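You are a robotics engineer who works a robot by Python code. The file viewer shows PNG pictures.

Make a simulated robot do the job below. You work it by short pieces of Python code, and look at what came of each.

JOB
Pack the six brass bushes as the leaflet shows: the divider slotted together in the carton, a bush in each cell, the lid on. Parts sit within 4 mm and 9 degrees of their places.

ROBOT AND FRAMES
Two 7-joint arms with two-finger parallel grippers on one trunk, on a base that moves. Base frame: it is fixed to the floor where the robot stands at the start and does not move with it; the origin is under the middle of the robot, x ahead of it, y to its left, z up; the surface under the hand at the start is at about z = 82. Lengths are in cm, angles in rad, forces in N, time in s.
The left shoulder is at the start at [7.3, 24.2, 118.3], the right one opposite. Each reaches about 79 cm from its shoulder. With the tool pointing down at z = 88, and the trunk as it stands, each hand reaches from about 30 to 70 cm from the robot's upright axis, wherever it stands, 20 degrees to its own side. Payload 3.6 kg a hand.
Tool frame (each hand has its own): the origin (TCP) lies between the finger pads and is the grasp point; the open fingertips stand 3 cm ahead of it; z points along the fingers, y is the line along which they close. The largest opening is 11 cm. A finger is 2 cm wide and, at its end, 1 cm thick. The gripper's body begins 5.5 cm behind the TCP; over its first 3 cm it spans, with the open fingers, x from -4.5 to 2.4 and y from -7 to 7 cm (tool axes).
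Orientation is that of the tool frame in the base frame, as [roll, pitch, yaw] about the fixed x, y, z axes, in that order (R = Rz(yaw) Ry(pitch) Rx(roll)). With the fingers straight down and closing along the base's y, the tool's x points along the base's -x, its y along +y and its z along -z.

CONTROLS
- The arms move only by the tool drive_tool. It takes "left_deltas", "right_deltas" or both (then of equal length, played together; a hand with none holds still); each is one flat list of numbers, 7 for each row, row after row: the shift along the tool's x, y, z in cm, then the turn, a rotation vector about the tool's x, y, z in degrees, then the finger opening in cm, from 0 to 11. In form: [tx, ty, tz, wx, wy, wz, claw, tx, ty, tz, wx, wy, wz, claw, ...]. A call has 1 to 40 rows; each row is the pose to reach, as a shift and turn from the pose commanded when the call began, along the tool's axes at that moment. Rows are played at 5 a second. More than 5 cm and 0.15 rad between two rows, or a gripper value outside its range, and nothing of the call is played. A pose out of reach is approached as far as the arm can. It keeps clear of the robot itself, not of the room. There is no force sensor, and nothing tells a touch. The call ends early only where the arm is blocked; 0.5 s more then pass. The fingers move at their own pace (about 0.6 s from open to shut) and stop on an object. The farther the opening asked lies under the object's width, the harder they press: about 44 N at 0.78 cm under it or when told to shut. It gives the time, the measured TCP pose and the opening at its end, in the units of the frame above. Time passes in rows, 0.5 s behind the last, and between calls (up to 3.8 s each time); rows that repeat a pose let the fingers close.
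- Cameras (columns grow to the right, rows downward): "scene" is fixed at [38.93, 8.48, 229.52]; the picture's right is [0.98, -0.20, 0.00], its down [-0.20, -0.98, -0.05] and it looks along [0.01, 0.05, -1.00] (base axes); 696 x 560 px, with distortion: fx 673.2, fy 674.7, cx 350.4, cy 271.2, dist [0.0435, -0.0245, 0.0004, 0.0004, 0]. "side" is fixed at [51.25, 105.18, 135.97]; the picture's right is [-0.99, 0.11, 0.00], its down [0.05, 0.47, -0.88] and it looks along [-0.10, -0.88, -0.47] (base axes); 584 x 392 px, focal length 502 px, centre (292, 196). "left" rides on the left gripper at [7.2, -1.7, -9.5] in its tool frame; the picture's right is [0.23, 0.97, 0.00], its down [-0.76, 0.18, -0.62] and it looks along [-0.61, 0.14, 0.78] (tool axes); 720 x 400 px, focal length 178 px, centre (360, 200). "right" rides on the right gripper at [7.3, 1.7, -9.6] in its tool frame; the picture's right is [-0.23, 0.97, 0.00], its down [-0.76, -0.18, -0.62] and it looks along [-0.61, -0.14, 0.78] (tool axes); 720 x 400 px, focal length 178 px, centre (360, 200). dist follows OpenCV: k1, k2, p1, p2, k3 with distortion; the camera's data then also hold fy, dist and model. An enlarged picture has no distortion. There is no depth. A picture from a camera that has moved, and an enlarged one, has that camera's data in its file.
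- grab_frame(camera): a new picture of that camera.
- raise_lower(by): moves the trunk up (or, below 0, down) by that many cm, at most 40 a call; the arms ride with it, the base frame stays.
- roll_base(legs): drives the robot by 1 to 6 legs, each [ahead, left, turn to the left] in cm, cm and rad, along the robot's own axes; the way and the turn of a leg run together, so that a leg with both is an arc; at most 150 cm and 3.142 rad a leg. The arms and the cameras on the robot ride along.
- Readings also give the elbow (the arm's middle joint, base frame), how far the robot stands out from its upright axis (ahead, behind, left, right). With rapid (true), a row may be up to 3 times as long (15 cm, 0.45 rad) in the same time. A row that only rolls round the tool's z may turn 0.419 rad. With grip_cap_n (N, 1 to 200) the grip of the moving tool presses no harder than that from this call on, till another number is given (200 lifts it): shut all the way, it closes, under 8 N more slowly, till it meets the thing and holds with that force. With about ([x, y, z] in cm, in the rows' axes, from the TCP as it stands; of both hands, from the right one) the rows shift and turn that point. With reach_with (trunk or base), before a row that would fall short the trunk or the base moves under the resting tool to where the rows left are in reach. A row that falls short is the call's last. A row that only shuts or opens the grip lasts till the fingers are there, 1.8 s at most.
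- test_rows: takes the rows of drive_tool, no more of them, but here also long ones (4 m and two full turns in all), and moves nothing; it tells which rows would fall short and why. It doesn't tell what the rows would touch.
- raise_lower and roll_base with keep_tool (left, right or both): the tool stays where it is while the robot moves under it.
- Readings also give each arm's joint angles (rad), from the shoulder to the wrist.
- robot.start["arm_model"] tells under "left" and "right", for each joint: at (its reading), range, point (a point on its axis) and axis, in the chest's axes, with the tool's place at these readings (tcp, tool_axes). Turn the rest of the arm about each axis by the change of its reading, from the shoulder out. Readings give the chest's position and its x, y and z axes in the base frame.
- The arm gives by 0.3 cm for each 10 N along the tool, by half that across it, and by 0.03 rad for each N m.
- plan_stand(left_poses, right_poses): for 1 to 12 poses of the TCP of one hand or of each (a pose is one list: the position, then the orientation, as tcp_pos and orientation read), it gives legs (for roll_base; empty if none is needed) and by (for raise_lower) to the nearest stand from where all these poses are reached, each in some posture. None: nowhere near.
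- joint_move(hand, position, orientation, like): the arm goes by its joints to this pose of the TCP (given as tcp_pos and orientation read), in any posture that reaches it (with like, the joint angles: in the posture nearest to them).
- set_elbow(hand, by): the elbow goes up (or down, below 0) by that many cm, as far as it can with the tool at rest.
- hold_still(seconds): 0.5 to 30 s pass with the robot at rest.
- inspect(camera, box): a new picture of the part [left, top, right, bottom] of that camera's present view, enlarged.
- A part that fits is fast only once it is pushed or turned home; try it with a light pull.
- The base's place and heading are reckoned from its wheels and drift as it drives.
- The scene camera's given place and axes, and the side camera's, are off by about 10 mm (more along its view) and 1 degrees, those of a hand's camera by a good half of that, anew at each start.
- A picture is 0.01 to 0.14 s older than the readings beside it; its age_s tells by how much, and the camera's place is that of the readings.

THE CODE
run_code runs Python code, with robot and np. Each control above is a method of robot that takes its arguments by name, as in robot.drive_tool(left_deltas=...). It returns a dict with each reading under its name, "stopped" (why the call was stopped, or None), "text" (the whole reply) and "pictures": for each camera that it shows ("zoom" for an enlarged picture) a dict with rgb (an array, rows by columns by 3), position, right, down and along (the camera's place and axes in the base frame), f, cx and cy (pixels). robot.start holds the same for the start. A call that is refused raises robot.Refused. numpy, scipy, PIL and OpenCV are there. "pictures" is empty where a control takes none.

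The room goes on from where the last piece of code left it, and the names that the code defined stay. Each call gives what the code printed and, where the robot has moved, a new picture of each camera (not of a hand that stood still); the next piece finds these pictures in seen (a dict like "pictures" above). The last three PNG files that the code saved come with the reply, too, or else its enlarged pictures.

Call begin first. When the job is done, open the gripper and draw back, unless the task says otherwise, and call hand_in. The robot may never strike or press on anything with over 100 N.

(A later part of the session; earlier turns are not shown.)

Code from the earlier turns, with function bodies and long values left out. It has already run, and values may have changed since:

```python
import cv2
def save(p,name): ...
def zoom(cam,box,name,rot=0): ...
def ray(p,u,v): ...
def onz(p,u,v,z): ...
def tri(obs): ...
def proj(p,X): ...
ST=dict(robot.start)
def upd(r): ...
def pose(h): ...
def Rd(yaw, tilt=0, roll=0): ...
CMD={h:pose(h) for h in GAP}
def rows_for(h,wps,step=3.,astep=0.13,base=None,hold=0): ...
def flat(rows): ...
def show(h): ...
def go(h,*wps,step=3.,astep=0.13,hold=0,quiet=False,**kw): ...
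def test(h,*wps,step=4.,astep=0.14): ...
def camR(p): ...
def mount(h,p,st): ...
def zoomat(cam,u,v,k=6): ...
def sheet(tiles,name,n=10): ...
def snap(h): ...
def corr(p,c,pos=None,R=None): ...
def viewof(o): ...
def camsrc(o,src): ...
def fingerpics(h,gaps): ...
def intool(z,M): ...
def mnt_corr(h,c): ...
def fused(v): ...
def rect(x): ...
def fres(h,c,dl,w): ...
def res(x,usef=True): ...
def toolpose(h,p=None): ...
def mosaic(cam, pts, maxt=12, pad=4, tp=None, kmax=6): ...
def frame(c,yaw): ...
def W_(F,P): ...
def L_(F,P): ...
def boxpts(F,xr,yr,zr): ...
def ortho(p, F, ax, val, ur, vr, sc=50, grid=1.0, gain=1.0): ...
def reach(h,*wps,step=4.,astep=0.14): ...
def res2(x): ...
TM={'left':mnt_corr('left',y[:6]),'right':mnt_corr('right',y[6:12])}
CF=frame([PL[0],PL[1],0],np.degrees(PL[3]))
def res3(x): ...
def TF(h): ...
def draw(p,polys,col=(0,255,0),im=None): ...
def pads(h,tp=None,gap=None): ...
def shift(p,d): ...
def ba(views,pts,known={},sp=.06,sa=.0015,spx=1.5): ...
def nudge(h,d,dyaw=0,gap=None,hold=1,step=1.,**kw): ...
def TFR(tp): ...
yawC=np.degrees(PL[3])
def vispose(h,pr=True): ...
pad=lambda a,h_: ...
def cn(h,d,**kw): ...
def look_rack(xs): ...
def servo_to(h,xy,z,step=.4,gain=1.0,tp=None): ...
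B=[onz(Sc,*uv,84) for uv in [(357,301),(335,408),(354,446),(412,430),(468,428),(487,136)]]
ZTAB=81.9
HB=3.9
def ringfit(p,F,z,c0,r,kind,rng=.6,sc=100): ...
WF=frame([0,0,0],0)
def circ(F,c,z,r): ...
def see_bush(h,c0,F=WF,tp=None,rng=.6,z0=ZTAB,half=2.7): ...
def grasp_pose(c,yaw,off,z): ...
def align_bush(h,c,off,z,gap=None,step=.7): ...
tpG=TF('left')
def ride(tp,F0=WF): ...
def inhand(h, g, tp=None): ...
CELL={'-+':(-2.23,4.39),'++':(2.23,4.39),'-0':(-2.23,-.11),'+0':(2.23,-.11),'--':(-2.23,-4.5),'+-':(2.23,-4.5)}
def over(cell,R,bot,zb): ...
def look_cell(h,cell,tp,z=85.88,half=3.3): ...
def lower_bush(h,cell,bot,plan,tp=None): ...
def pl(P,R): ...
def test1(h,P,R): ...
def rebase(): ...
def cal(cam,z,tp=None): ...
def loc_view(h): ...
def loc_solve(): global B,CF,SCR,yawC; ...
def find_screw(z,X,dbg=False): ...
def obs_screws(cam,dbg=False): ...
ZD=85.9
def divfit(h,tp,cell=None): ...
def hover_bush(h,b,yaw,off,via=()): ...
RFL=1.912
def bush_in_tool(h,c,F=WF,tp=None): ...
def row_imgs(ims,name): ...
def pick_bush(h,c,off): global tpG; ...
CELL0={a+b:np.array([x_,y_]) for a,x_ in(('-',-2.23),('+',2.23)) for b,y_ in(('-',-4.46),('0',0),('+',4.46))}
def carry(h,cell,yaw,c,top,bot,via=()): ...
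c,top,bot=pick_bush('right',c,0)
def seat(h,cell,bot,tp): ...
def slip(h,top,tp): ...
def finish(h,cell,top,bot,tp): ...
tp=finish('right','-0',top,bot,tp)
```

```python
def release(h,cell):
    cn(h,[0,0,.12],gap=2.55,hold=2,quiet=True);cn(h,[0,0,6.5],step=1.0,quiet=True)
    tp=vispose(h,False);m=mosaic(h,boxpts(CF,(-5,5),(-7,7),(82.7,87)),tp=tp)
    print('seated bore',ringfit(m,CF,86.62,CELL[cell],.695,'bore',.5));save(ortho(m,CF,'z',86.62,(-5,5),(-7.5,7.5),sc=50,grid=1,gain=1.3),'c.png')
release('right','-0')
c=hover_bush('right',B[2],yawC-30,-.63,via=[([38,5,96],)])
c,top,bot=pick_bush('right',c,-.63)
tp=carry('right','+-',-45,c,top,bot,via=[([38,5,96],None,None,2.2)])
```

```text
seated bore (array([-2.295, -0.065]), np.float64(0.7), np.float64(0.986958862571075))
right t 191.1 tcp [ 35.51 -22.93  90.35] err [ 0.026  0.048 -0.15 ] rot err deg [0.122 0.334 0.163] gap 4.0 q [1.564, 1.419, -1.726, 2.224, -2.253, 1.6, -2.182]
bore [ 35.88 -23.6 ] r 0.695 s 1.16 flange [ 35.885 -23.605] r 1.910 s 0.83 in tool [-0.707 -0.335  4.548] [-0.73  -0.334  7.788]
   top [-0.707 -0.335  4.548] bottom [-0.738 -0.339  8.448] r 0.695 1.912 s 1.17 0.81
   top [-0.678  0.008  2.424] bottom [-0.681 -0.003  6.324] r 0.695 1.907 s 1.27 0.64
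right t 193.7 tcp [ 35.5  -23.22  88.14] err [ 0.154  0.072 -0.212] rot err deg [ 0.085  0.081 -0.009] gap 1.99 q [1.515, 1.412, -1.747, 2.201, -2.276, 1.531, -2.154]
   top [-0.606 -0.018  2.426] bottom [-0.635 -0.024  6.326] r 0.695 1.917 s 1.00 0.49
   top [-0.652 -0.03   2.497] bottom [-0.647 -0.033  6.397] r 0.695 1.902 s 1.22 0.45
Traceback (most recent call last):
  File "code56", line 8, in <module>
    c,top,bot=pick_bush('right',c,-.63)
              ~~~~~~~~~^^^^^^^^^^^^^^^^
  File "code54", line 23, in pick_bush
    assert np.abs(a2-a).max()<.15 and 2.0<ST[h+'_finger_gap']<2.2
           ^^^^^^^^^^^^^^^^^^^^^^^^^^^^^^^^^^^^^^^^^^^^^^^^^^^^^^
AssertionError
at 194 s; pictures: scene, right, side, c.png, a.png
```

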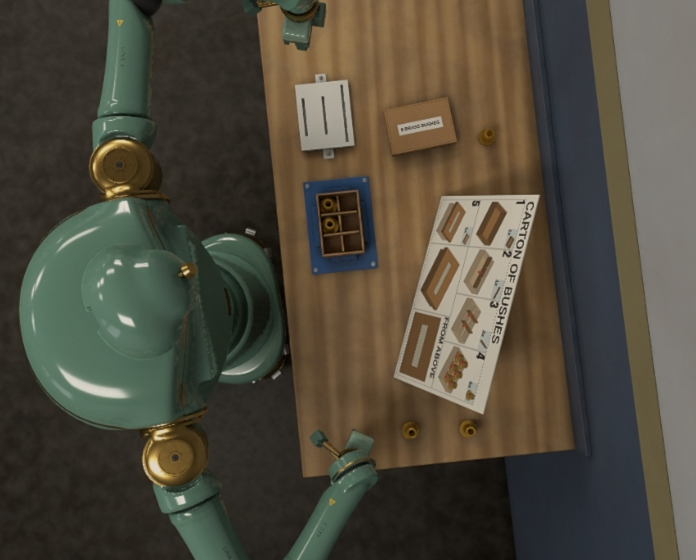

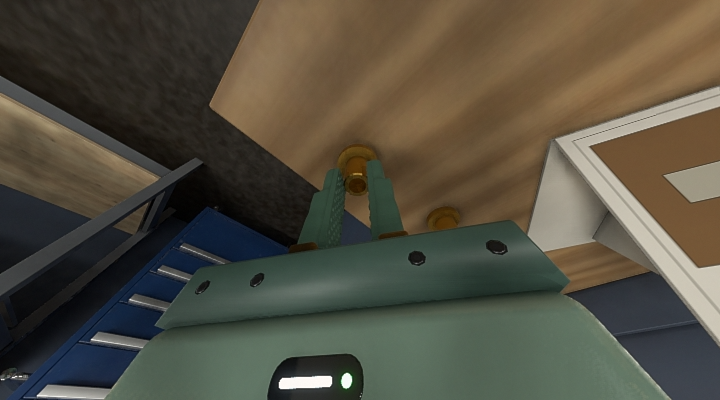

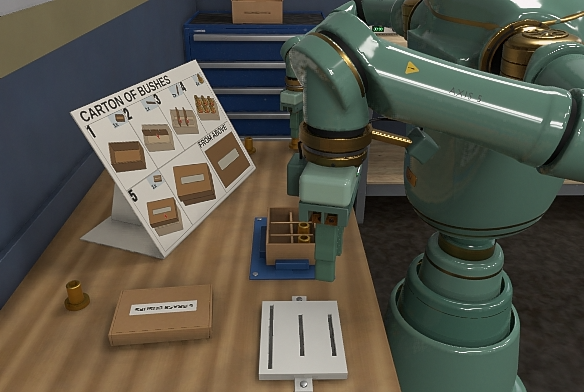

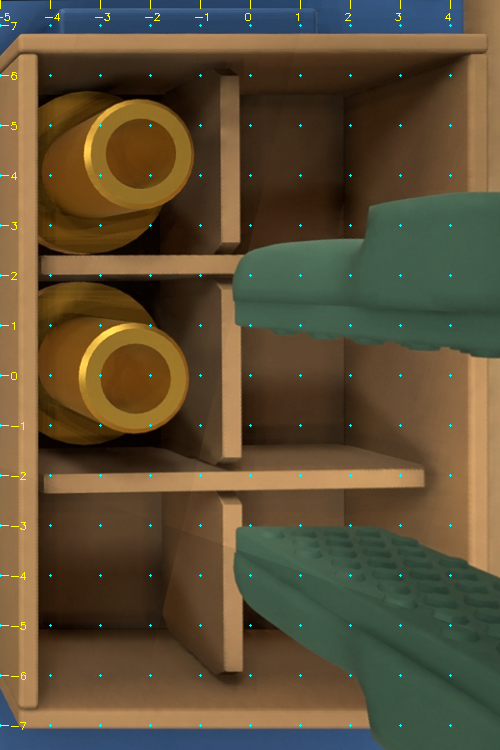

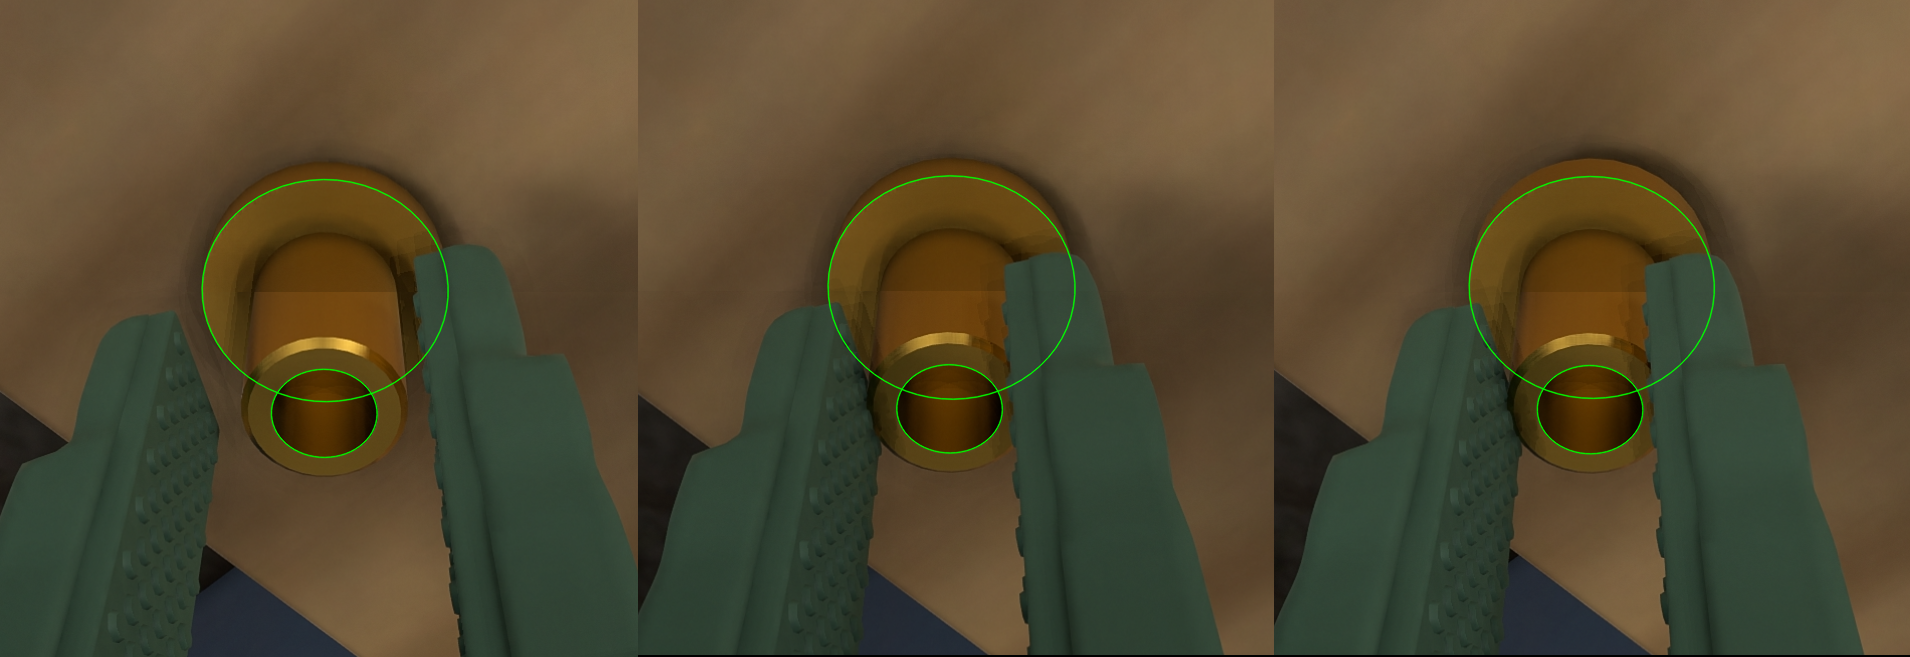

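```python
def pick_bush(h,c,off):
    global tpG
    for it in range(3):
        tp=TF(h);c,a,bot,im0=bush_in_tool(h,c,tp=tp);d=np.array([a[0]-off,a[1],bot[2]-6.3])
        if it and np.abs(d).max()<.09: break
        nudge(h,tp[1]@d,gap=3.0,step=.7,quiet=True)
    nudge(h,[0,0,0],gap=0,hold=3,grip_cap_n=25)
    tpG=TF(h);c,a,bot,im1=bush_in_tool(h,c,tp=tpG)
    nudge(h,[0,0,.6],step=.3,quiet=True);tp=TF(h)
    c2,a2,bot2,im2=bush_in_tool(h,c,F=ride(tp),tp=tp);row_imgs([im0,im1,im2],'a.png')
    assert np.abs(c2-c).max()<.05 and 1.9<ST[h+'_finger_gap']<2.2
    return c,(2*a+a2)/3,(2*bot+bot2)/3
top=np.array([-.615,-.02,2.44]);bot=np.array([-.637,-.026,6.34])
tp=carry('right','+-',-45,c,top,bot,via=[([38,5,96],None,None,2.2)])
```

```text
right t 200.7 tcp [43.82 20.95 93.39] err [ 0.167 -0.159 -0.2  ] rot err deg [ 0.198  0.121 -0.249] gap 1.99 q [1.574, -0.031, -1.574, 1.442, -2.316, 1.881, -1.395]
vis [0, 2] shift [-0.005  0.062 -0.06 ] res [-0.1 -0.1  0.2 -0.1] | tcp in carton [ 1.952 -4.075 93.434] rot vs cmd [ 0.175  0.116 -0.166] cmd [ 1.798 -4.031 93.59 ]
   divider x -0.023 y -2.286 2.223  (s 213 175 202)
bore moved in hand by (array([0., 0.]), np.float64(0.7)) bottom [ 2.368 -4.527 87.091] cell [ 2.207 -4.49 ]
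at 201 s; pictures: scene, right, side, b.png
```

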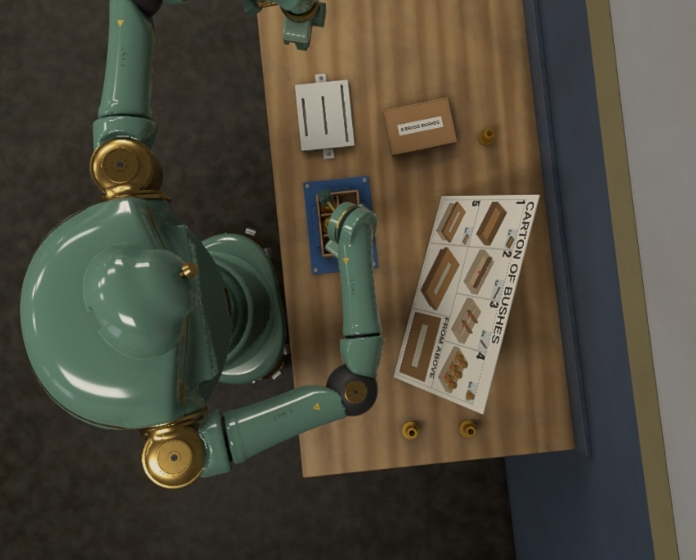

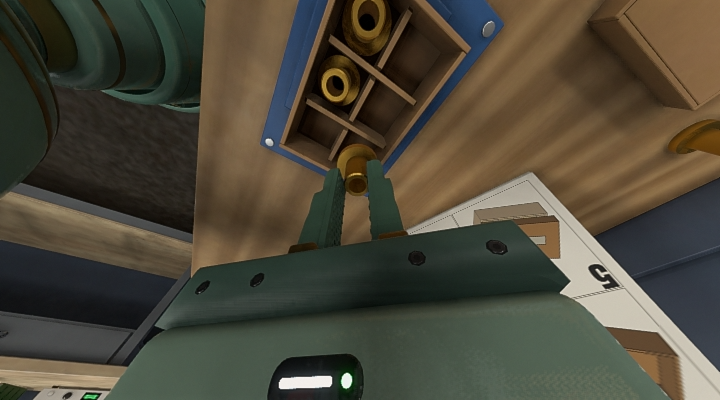

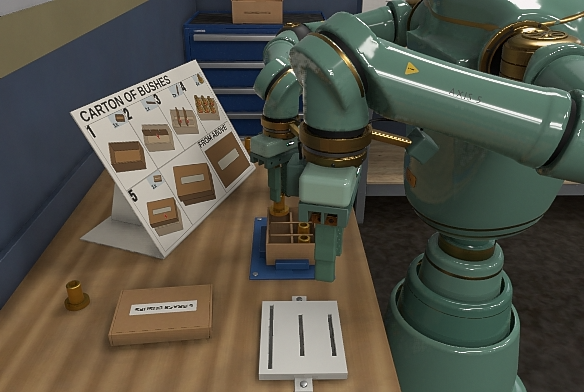

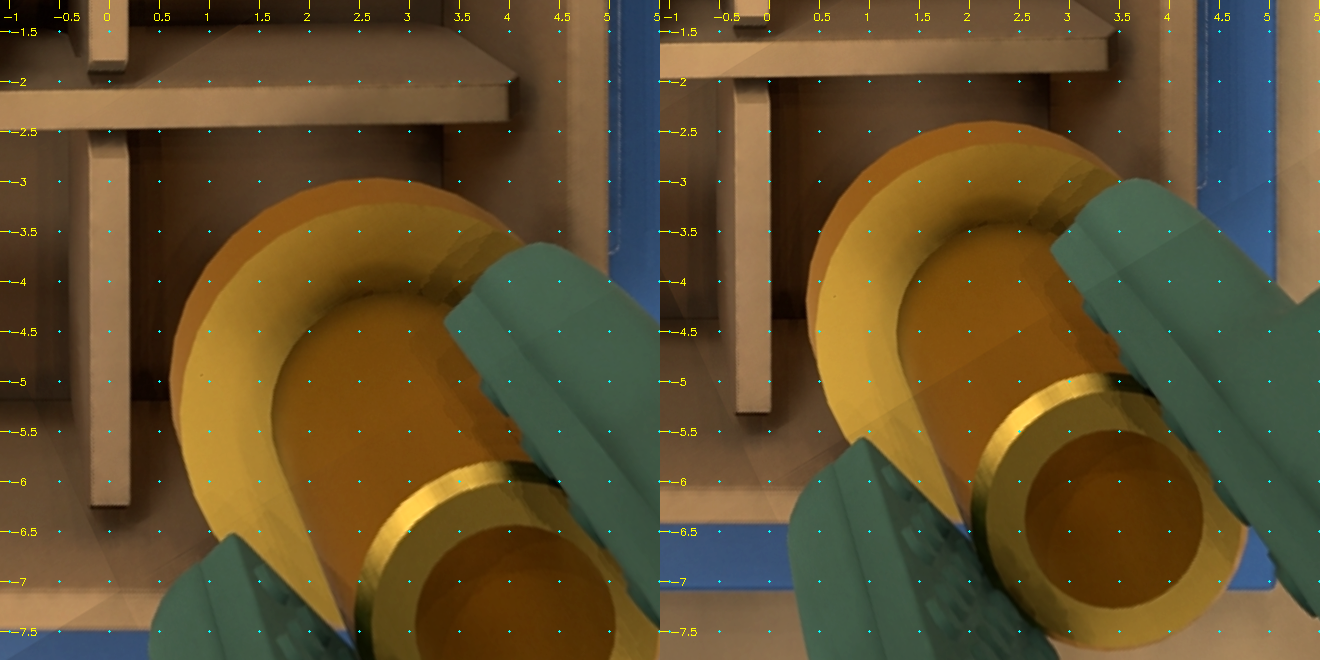

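```python
CELL['+-']=np.array([2.22,-4.49])
tp=seat('right','+-',bot,tp);tp=finish('right','+-',top,bot,tp)
```

```text
aim z 87.05 bottom [ 2.211 -4.474 86.909] off [-0.009  0.016] gap 1.99
aim z 86.20 bottom [ 2.197 -4.491 86.042] off [-0.023 -0.001] gap 1.99
   divider x -0.027 y -2.292 2.222  (s 218 167 220)
aim z 85.45 bottom [ 2.198 -4.481 85.314] off [-0.014  0.009] gap 1.99
bore moved in hand by [0. 0.]
aim z 83.80 bottom [ 2.219 -4.449 83.659] off [0.008 0.041] gap 1.99
aim z 83.05 bottom [ 2.237 -4.51  82.936] off [ 0.025 -0.02 ] gap 1.99
aim z 82.65 bottom [ 2.277 -4.511 82.761] off [ 0.066 -0.021] gap 1.99
bore moved in hand by [0.005 0.   ]
at 207 s; pictures: scene, right, side, a.png
```

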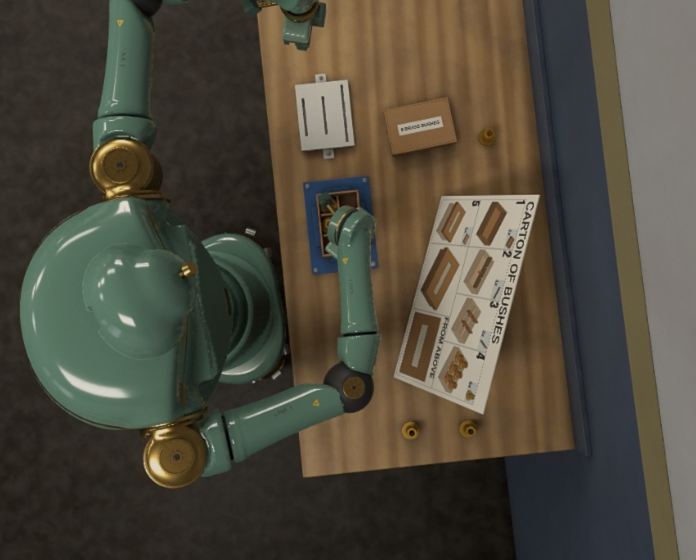

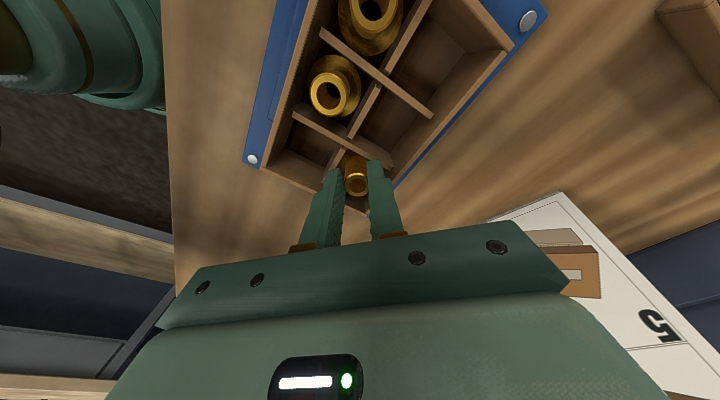

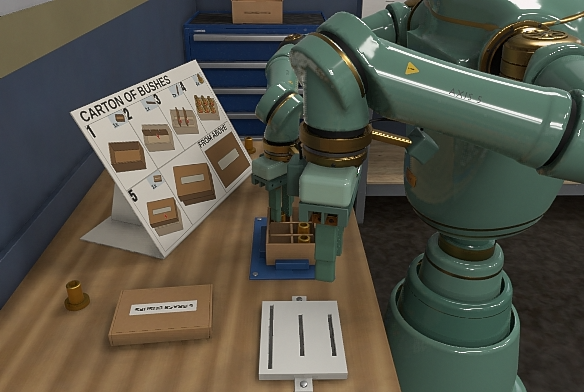

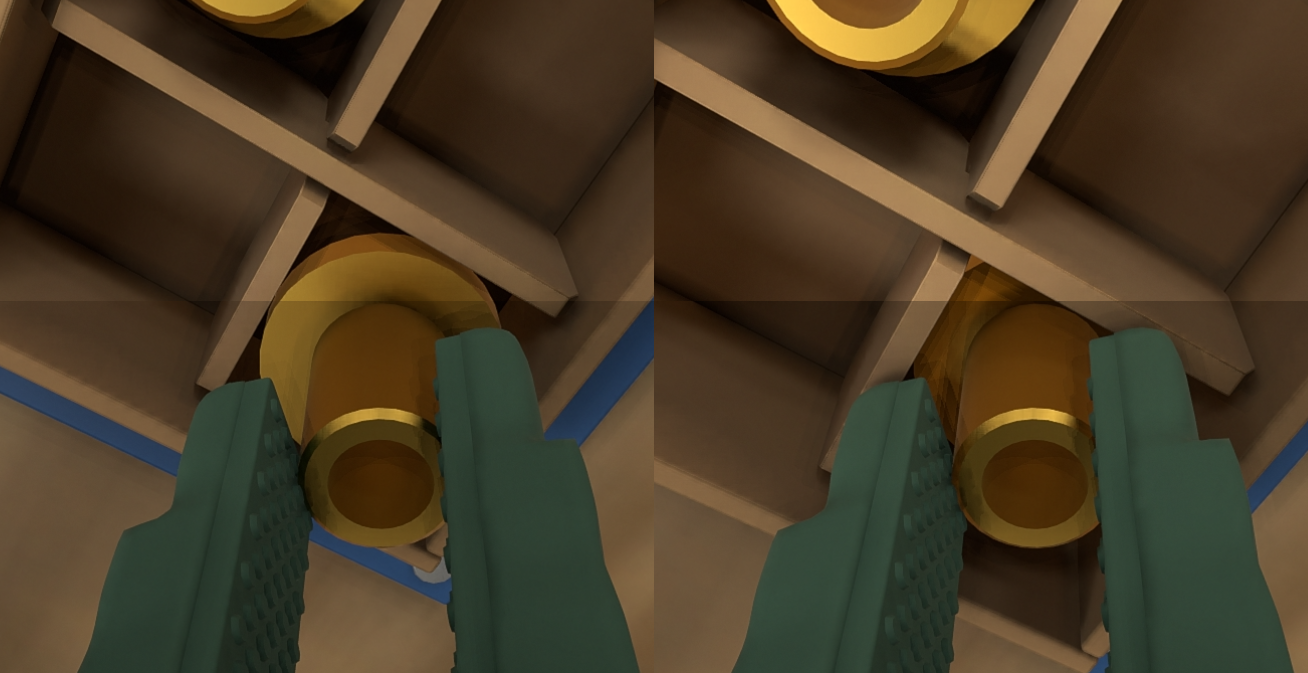

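```python
release('right','+-')
def hover_bush(h,b,yaw,off,via=(),up=4.5):
    P,R=grasp_pose(b[:2],yaw,off,90.5)
    wps=list(via)+[(P+[0,0,up],R,4.0,2),(P,None,None,1.5)]
    assert reach(h,*wps,(P-[0,0,2.3],))
    go(h,*wps,hold=1)
    c,c2,im,m=see_bush(h,b[:2],rng=.9);save(im,'a.png');return c
c=hover_bush('right',B[3]+[-.1,-.25,0],-45,.63,via=[([38,5,95],),([38,-22,93],Rd(-45))],up=.8)
```

```text
seated bore (array([ 2.332, -4.495]), np.float64(0.695), np.float64(1.1643967328951594))
right t 214.4 tcp [ 49.64 -23.22  90.32] err [ 0.112 -0.163 -0.18 ] rot err deg [-0.017 -0.064 -0.24 ] gap 4.01 q [1.569, 1.056, -1.646, 1.66, -2.161, 1.646, -2.231]
bore [ 48.817 -22.636] r 0.700 s 1.03 flange [ 48.817 -22.641] r 1.915 s 0.98 in tool [ 1.015 -0.163  4.572] [ 1.016 -0.162  7.812]
at 214 s; pictures: scene, right, side, c.png, a.png
```

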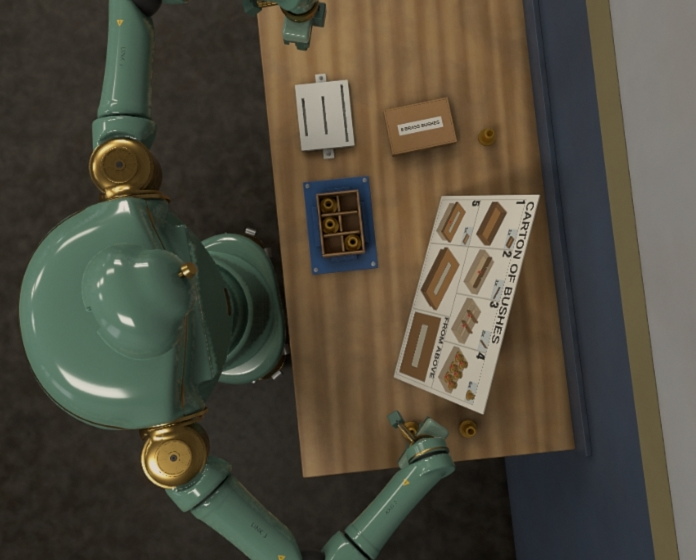

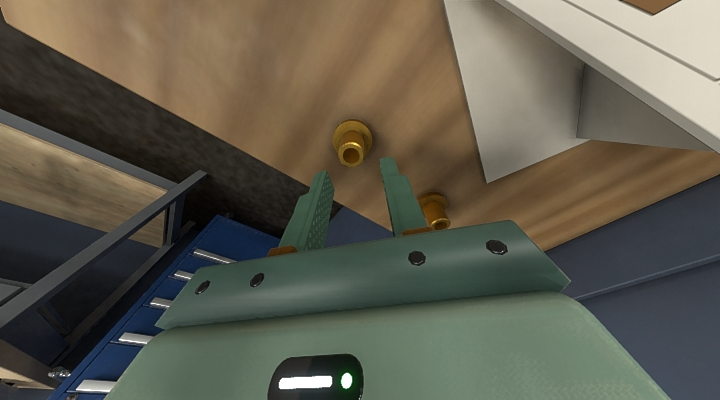

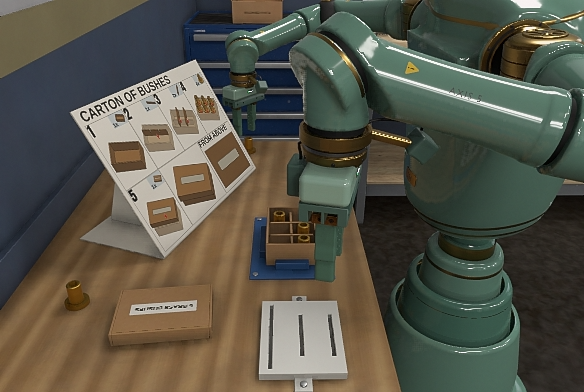

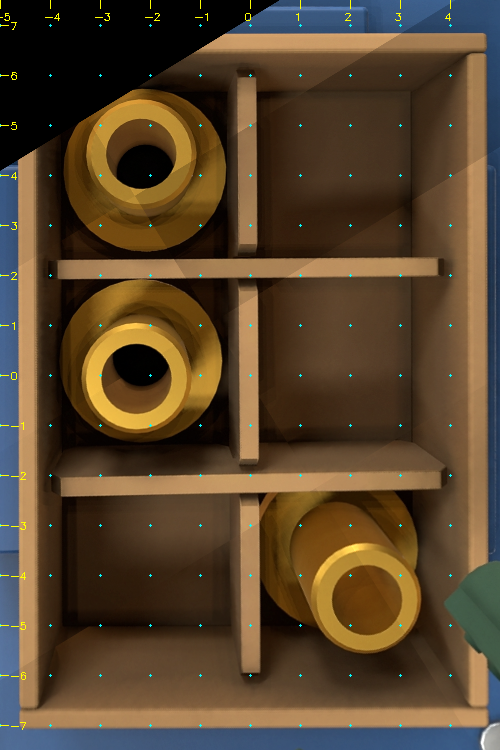

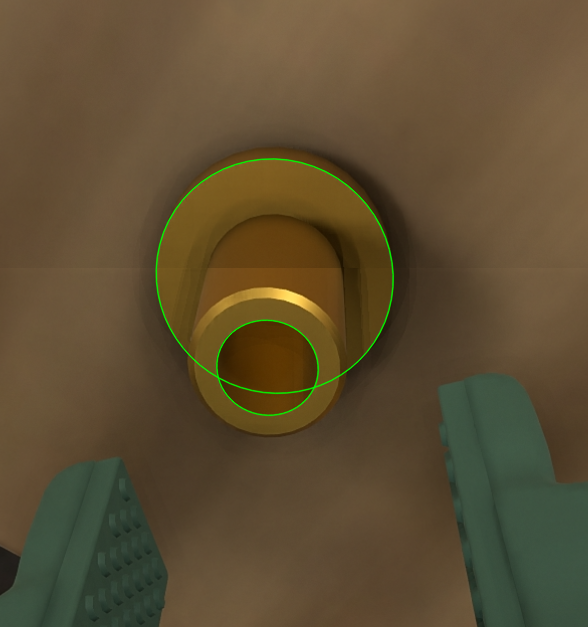

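```python
def carry(h,cell,yaw,c,top,bot,via=()):
    CELL[cell]=CELL0[cell]+[0,-.04];R=Rd(yawC+yaw);P=over(cell,R,bot,87.35)
    w1=list(via);w2=[(P+[0,0,2],R,None,2.2),(P,None,None,.7)]
    assert reach(h,*w1,*w2,(P-[0,0,4.7],))
    go(h,*w1,step=2.2,quiet=True);go(h,*w2,hold=1);tp=vispose(h);CELL[cell]=CELL0[cell]+divfit(h,tp)
    slip(h,top,tp);print('bottom',L_(CF,W_(tp,bot)),'cell',CELL[cell])
    save(np.hstack([look_cell(h,cell,tp,z=ZD),look_cell(h,cell,tp,z=L_(CF,W_(tp,bot))[2]+.66)]),'b.png');return tp
c,top,bot=pick_bush('right',c,.63)
p0=CMD['right'][0]
tp=carry('right','--',45,c,top,bot,via=[(p0+[0,0,1.5],None,None,.8),([39,-22,93],),([38,5,96],Rd(-10))])
```

```text
top [ 1.023 -0.162  4.546] bottom [ 1.026 -0.158  8.446] r 0.700 1.917 s 1.02 1.00
   top [0.574 0.031 2.354] bottom [0.569 0.034 6.254] r 0.695 1.907 s 0.95 0.86
right t 217.0 tcp [ 49.25 -22.99  88.31] err [ 0.114 -0.095 -0.044] rot err deg [-0.064  0.065 -0.355] gap 2.0 q [1.522, 1.051, -1.648, 1.658, -2.168, 1.593, -2.199]
   top [ 0.546 -0.026  2.478] bottom [ 0.535 -0.03   6.378] r 0.705 1.932 s 0.87 0.80
   top [ 0.546 -0.026  2.478] bottom [ 0.535 -0.03   6.378] r 0.705 1.932 s 0.79 0.76
right t 224.8 tcp [40.2  21.38 93.53] err [ 0.21   0.021 -0.198] rot err deg [-0.173  0.154 -0.055] gap 2.0 q [1.703, -0.04, -1.724, 1.573, -2.107, 1.703, -2.747]
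vis [1, 2, 3] shift [-0.024 -0.004 -0.064] res [ 0.1 -0.2 -0.1  0.1  0.  -0.2] | tcp in carton [-1.76  -4.136 93.506] rot vs cmd [-0.086  0.177 -0.034] cmd [-1.873 -4.1   93.728]
   divider x -0.040 y -2.277 2.139  (s 86 59 40)
bore moved in hand by [0. 0.]
bottom [-2.136 -4.547 87.13 ] cell [-2.27  -4.526]
at 225 s; pictures: scene, right, side, a.png, b.png
```

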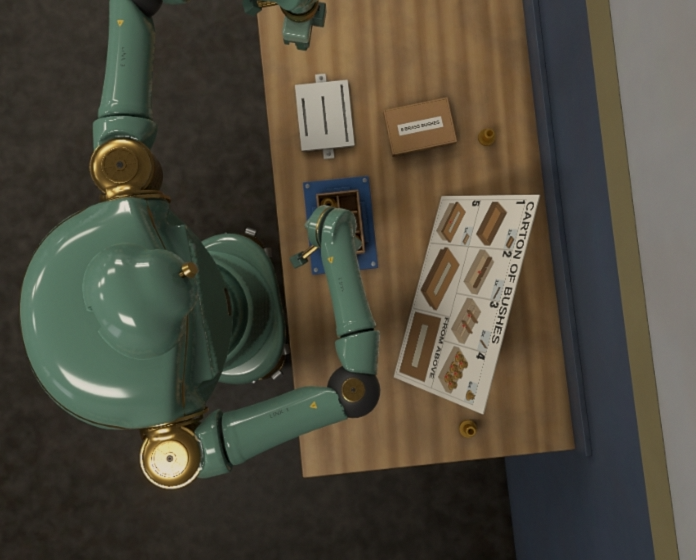

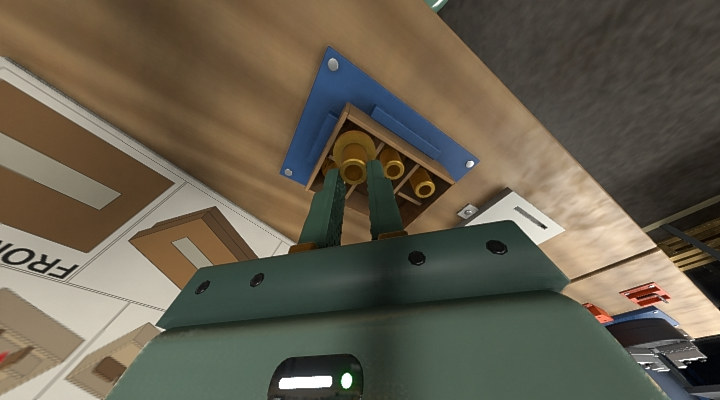

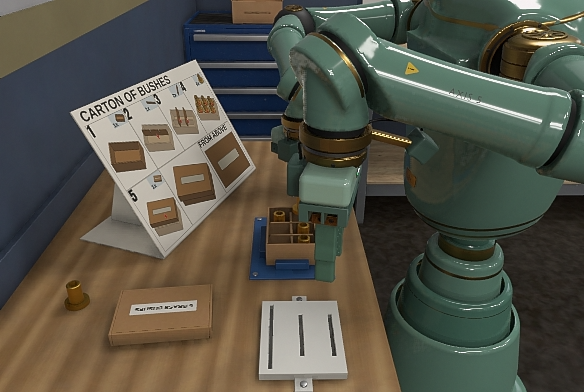

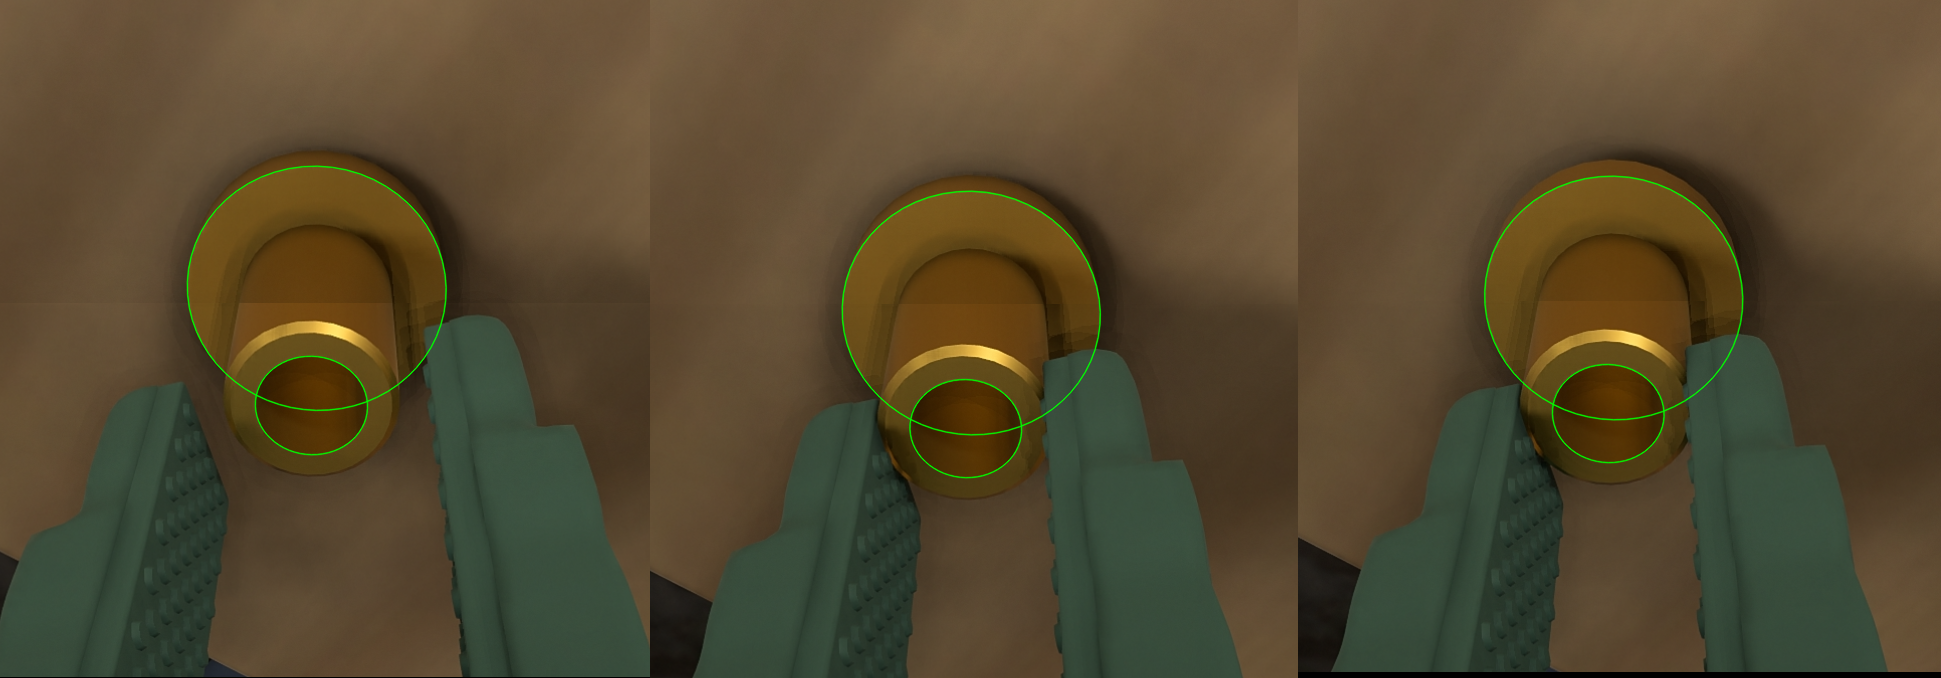

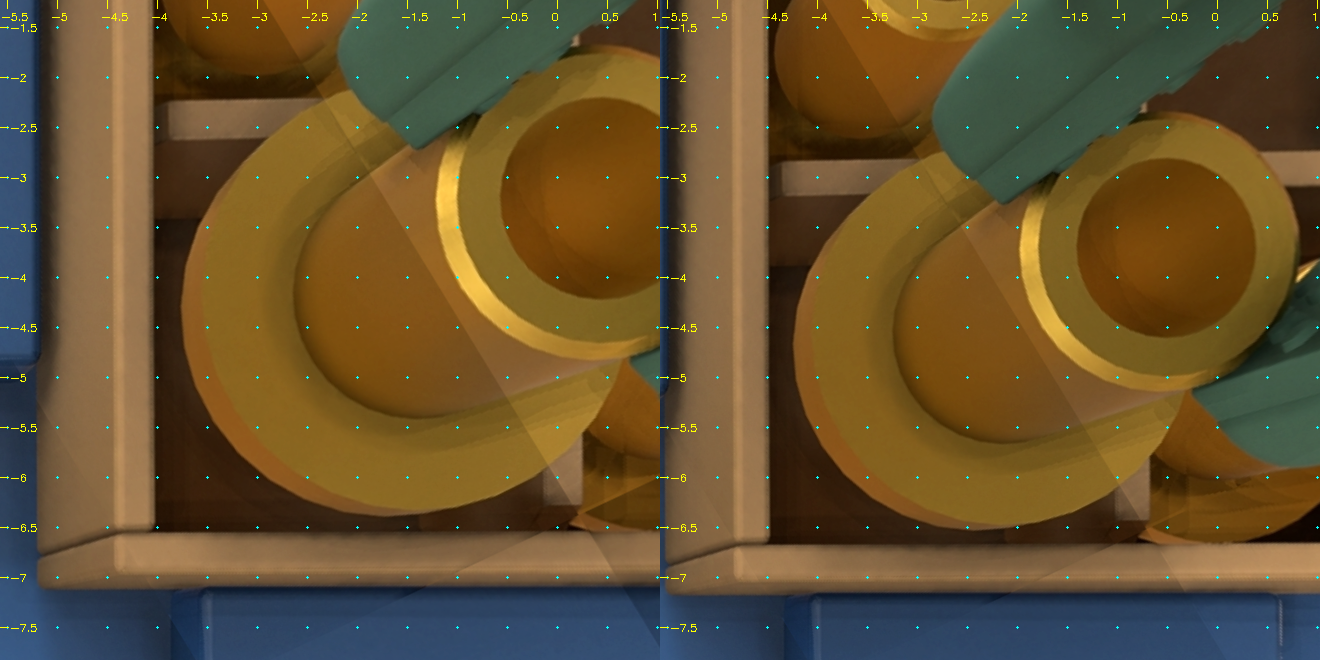

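```python
def seat(h,cell,bot,tp):
    tp=lower_bush(h,cell,bot,[(87.2,1,.3)],tp)
    for k in range(2):
        if np.abs(L_(CF,W_(tp,bot))[:2]-CELL[cell]).max()>.06: tp=lower_bush(h,cell,bot,[(87.2-.04*(k+1),.7,.3)],tp)
    tp=lower_bush(h,cell,bot,[(86.25,.5,.3)],tp)
    for k in range(2):
        if np.abs(L_(CF,W_(tp,bot))[:2]-CELL[cell]).max()>.06: tp=lower_bush(h,cell,bot,[(86.25-.04*(k+1),.7,.3)],tp)
    tp=lower_bush(h,cell,bot,[(85.5,.3,.2)],tp)
    return tp
CELL['--']=np.array([-2.21,-4.59])
tp=seat('right','--',bot,tp);tp=finish('right','--',top,bot,tp)
```

```text
aim z 87.20 bottom [-2.213 -4.592 87.06 ] off [-0.003 -0.002] gap 2.0
aim z 86.25 bottom [-2.194 -4.595 86.097] off [ 0.016 -0.005] gap 2.0
aim z 85.50 bottom [-2.192 -4.601 85.393] off [ 0.018 -0.011] gap 2.0
bore moved in hand by [0. 0.]
aim z 83.80 bottom [-2.23  -4.587 83.685] off [-0.02   0.003] gap 2.0
aim z 83.05 bottom [-2.218 -4.611 82.858] off [-0.008 -0.021] gap 2.0
aim z 82.65 bottom [-2.245 -4.612 82.707] off [-0.035 -0.022] gap 2.0
bore moved in hand by [0. 0.]
at 231 s; pictures: scene, right, side, a.png
```

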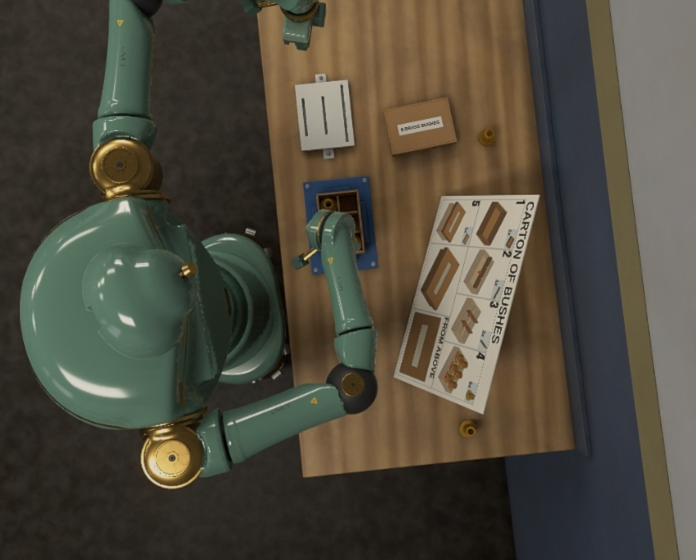

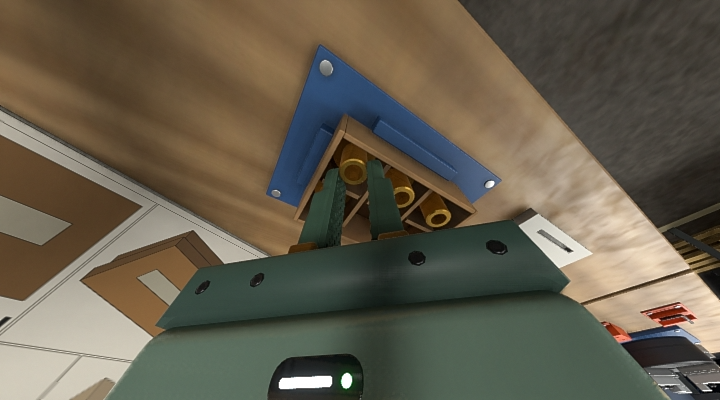

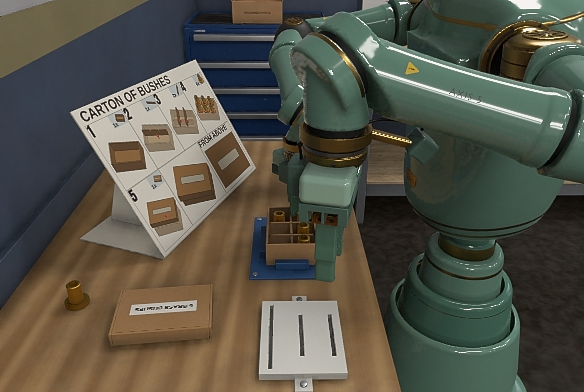

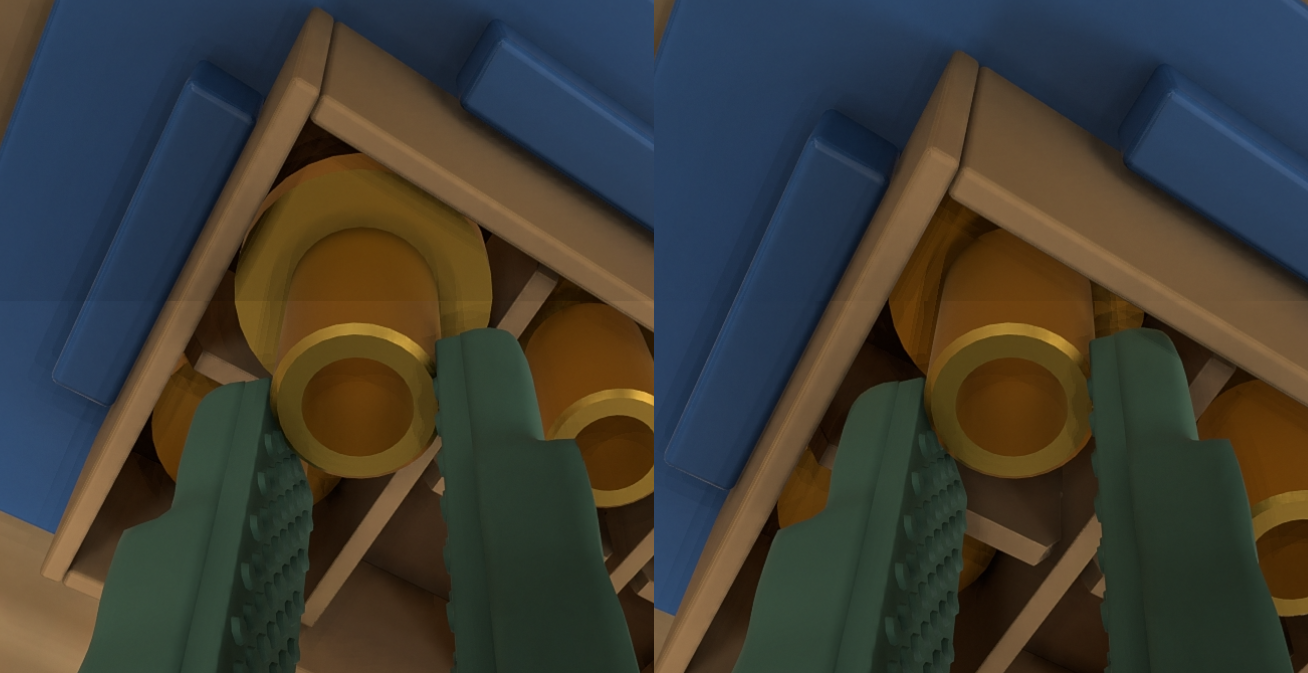

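```python
release('right','--')
go('right',([38,5,95],Rd(-10),4.0),([39,-25,93],Rd(-30)),([50,-30,91],Rd(-30)),hold=1)
b4=B[4]+[-.35,-.3,0]
for y_ in(-10,-15,-20,-25,-30): print(y_,reach('right',([58,-30,90.3],Rd(y_)),([b4[0],b4[1],90.3],),([b4[0],b4[1],88],)))
zoom('scene',[370,370,520,500],'a.png');zoom('side',[170,20,310,170],'b.png')
```

```text
seated bore (array([-2.275, -4.63 ]), np.float64(0.695), np.float64(1.0021573396885157))
right t 238.8 tcp [ 50.14 -30.06  91.03] err [ 0.14 -0.06  0.03] rot err deg [0.092 0.344 0.287] gap 3.98 q [1.614, 1.133, -1.681, 1.524, -2.093, 1.632, -2.716]
right hand would fall short: row 3, 4, 5, 6 (row 3: joint 7 at its end (1 is at the shoulder); short by 2.4 cm and 0.105 rad; another posture of the arm reaches the last pose; with reach_with the robot looks for a place from which the rows are in reach)
-10 False
right hand would fall short: row 3, 4, 5, 6 (row 3: joint 7 at its end (1 is at the shoulder); short by 1.5 cm and 0.052 rad; another posture of the arm reaches the last pose; with reach_with the robot looks for a place from which the rows are in reach)
-15 False
right hand would fall short: row 3 (row 3: joint 7 at its end (1 is at the shoulder); short by 0.3 cm and 0.0 rad; another posture of the arm reaches the last pose; with reach_with the robot looks for a place from which the rows are in reach)
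-20 False
-25 True
-30 True
at 239 s; pictures: scene, right, side, c.png, a.png, b.png
```

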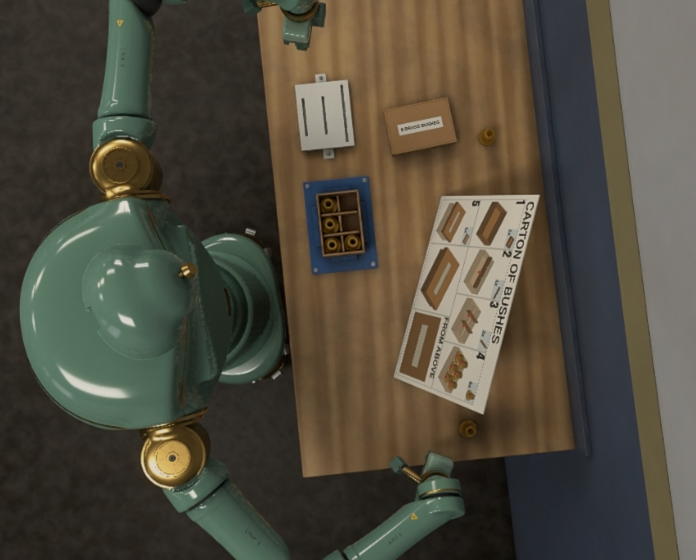

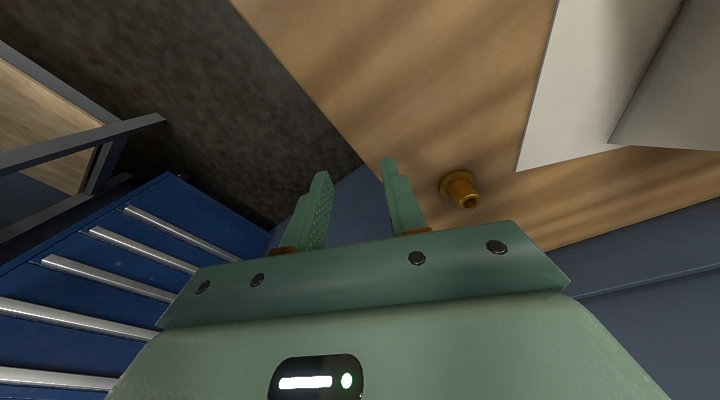

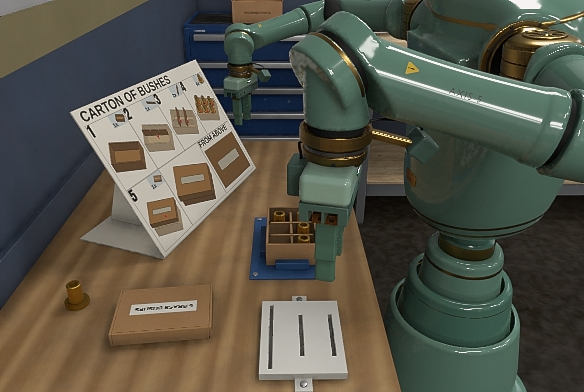

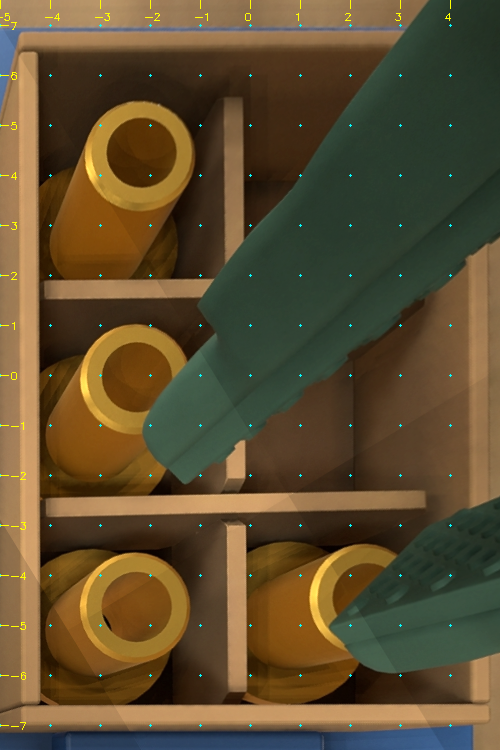

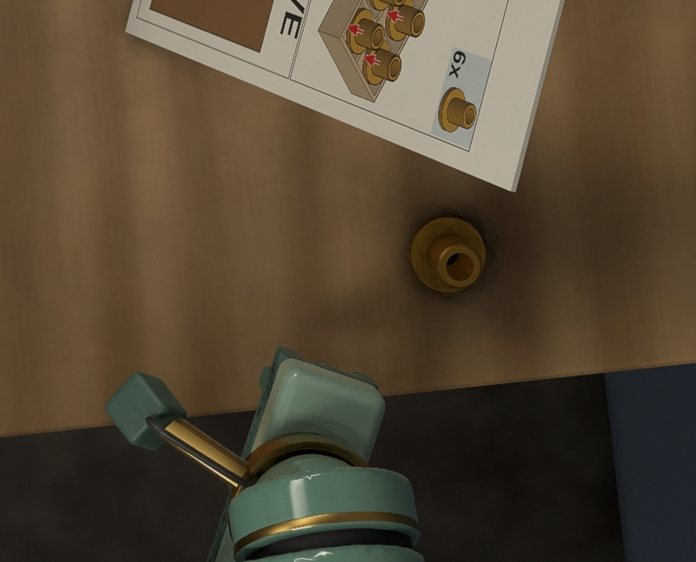

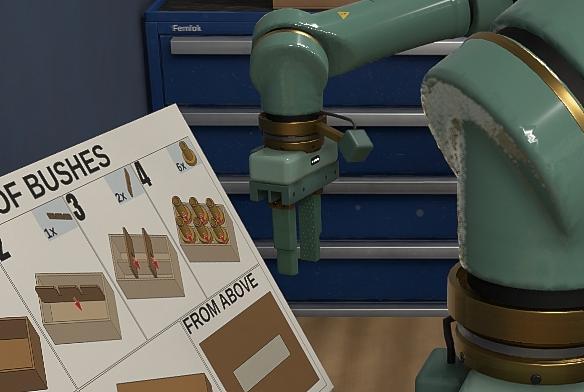

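```python
c,c2,im,m=see_bush('right',b4[:2],rng=1.0)
go('right',([58,-29.5,89.9],Rd(-27),None,2),([c[0],c[1]-1.5,89.9],None,None,1.2),hold=1)
zoom('scene',[400,360,520,480],'a.png');zoom('side',[170,20,290,170],'b.png')
```

```text
bore [ 61.614 -24.504] r 0.700 s 0.84 flange [ 61.614 -24.514] r 1.920 s 0.87 in tool [-7.265 10.499  5.174] [-7.287 10.492  8.414]
right t 241.1 tcp [ 61.65 -26.1   89.72] err [ 0.036 -0.096 -0.18 ] rot err deg [ 0.131 -0.196 -0.421] gap 3.98 q [1.595, 0.668, -1.676, 0.852, -2.011, 1.632, -2.972]
at 241 s; pictures: scene, right, side, a.png, b.png
```

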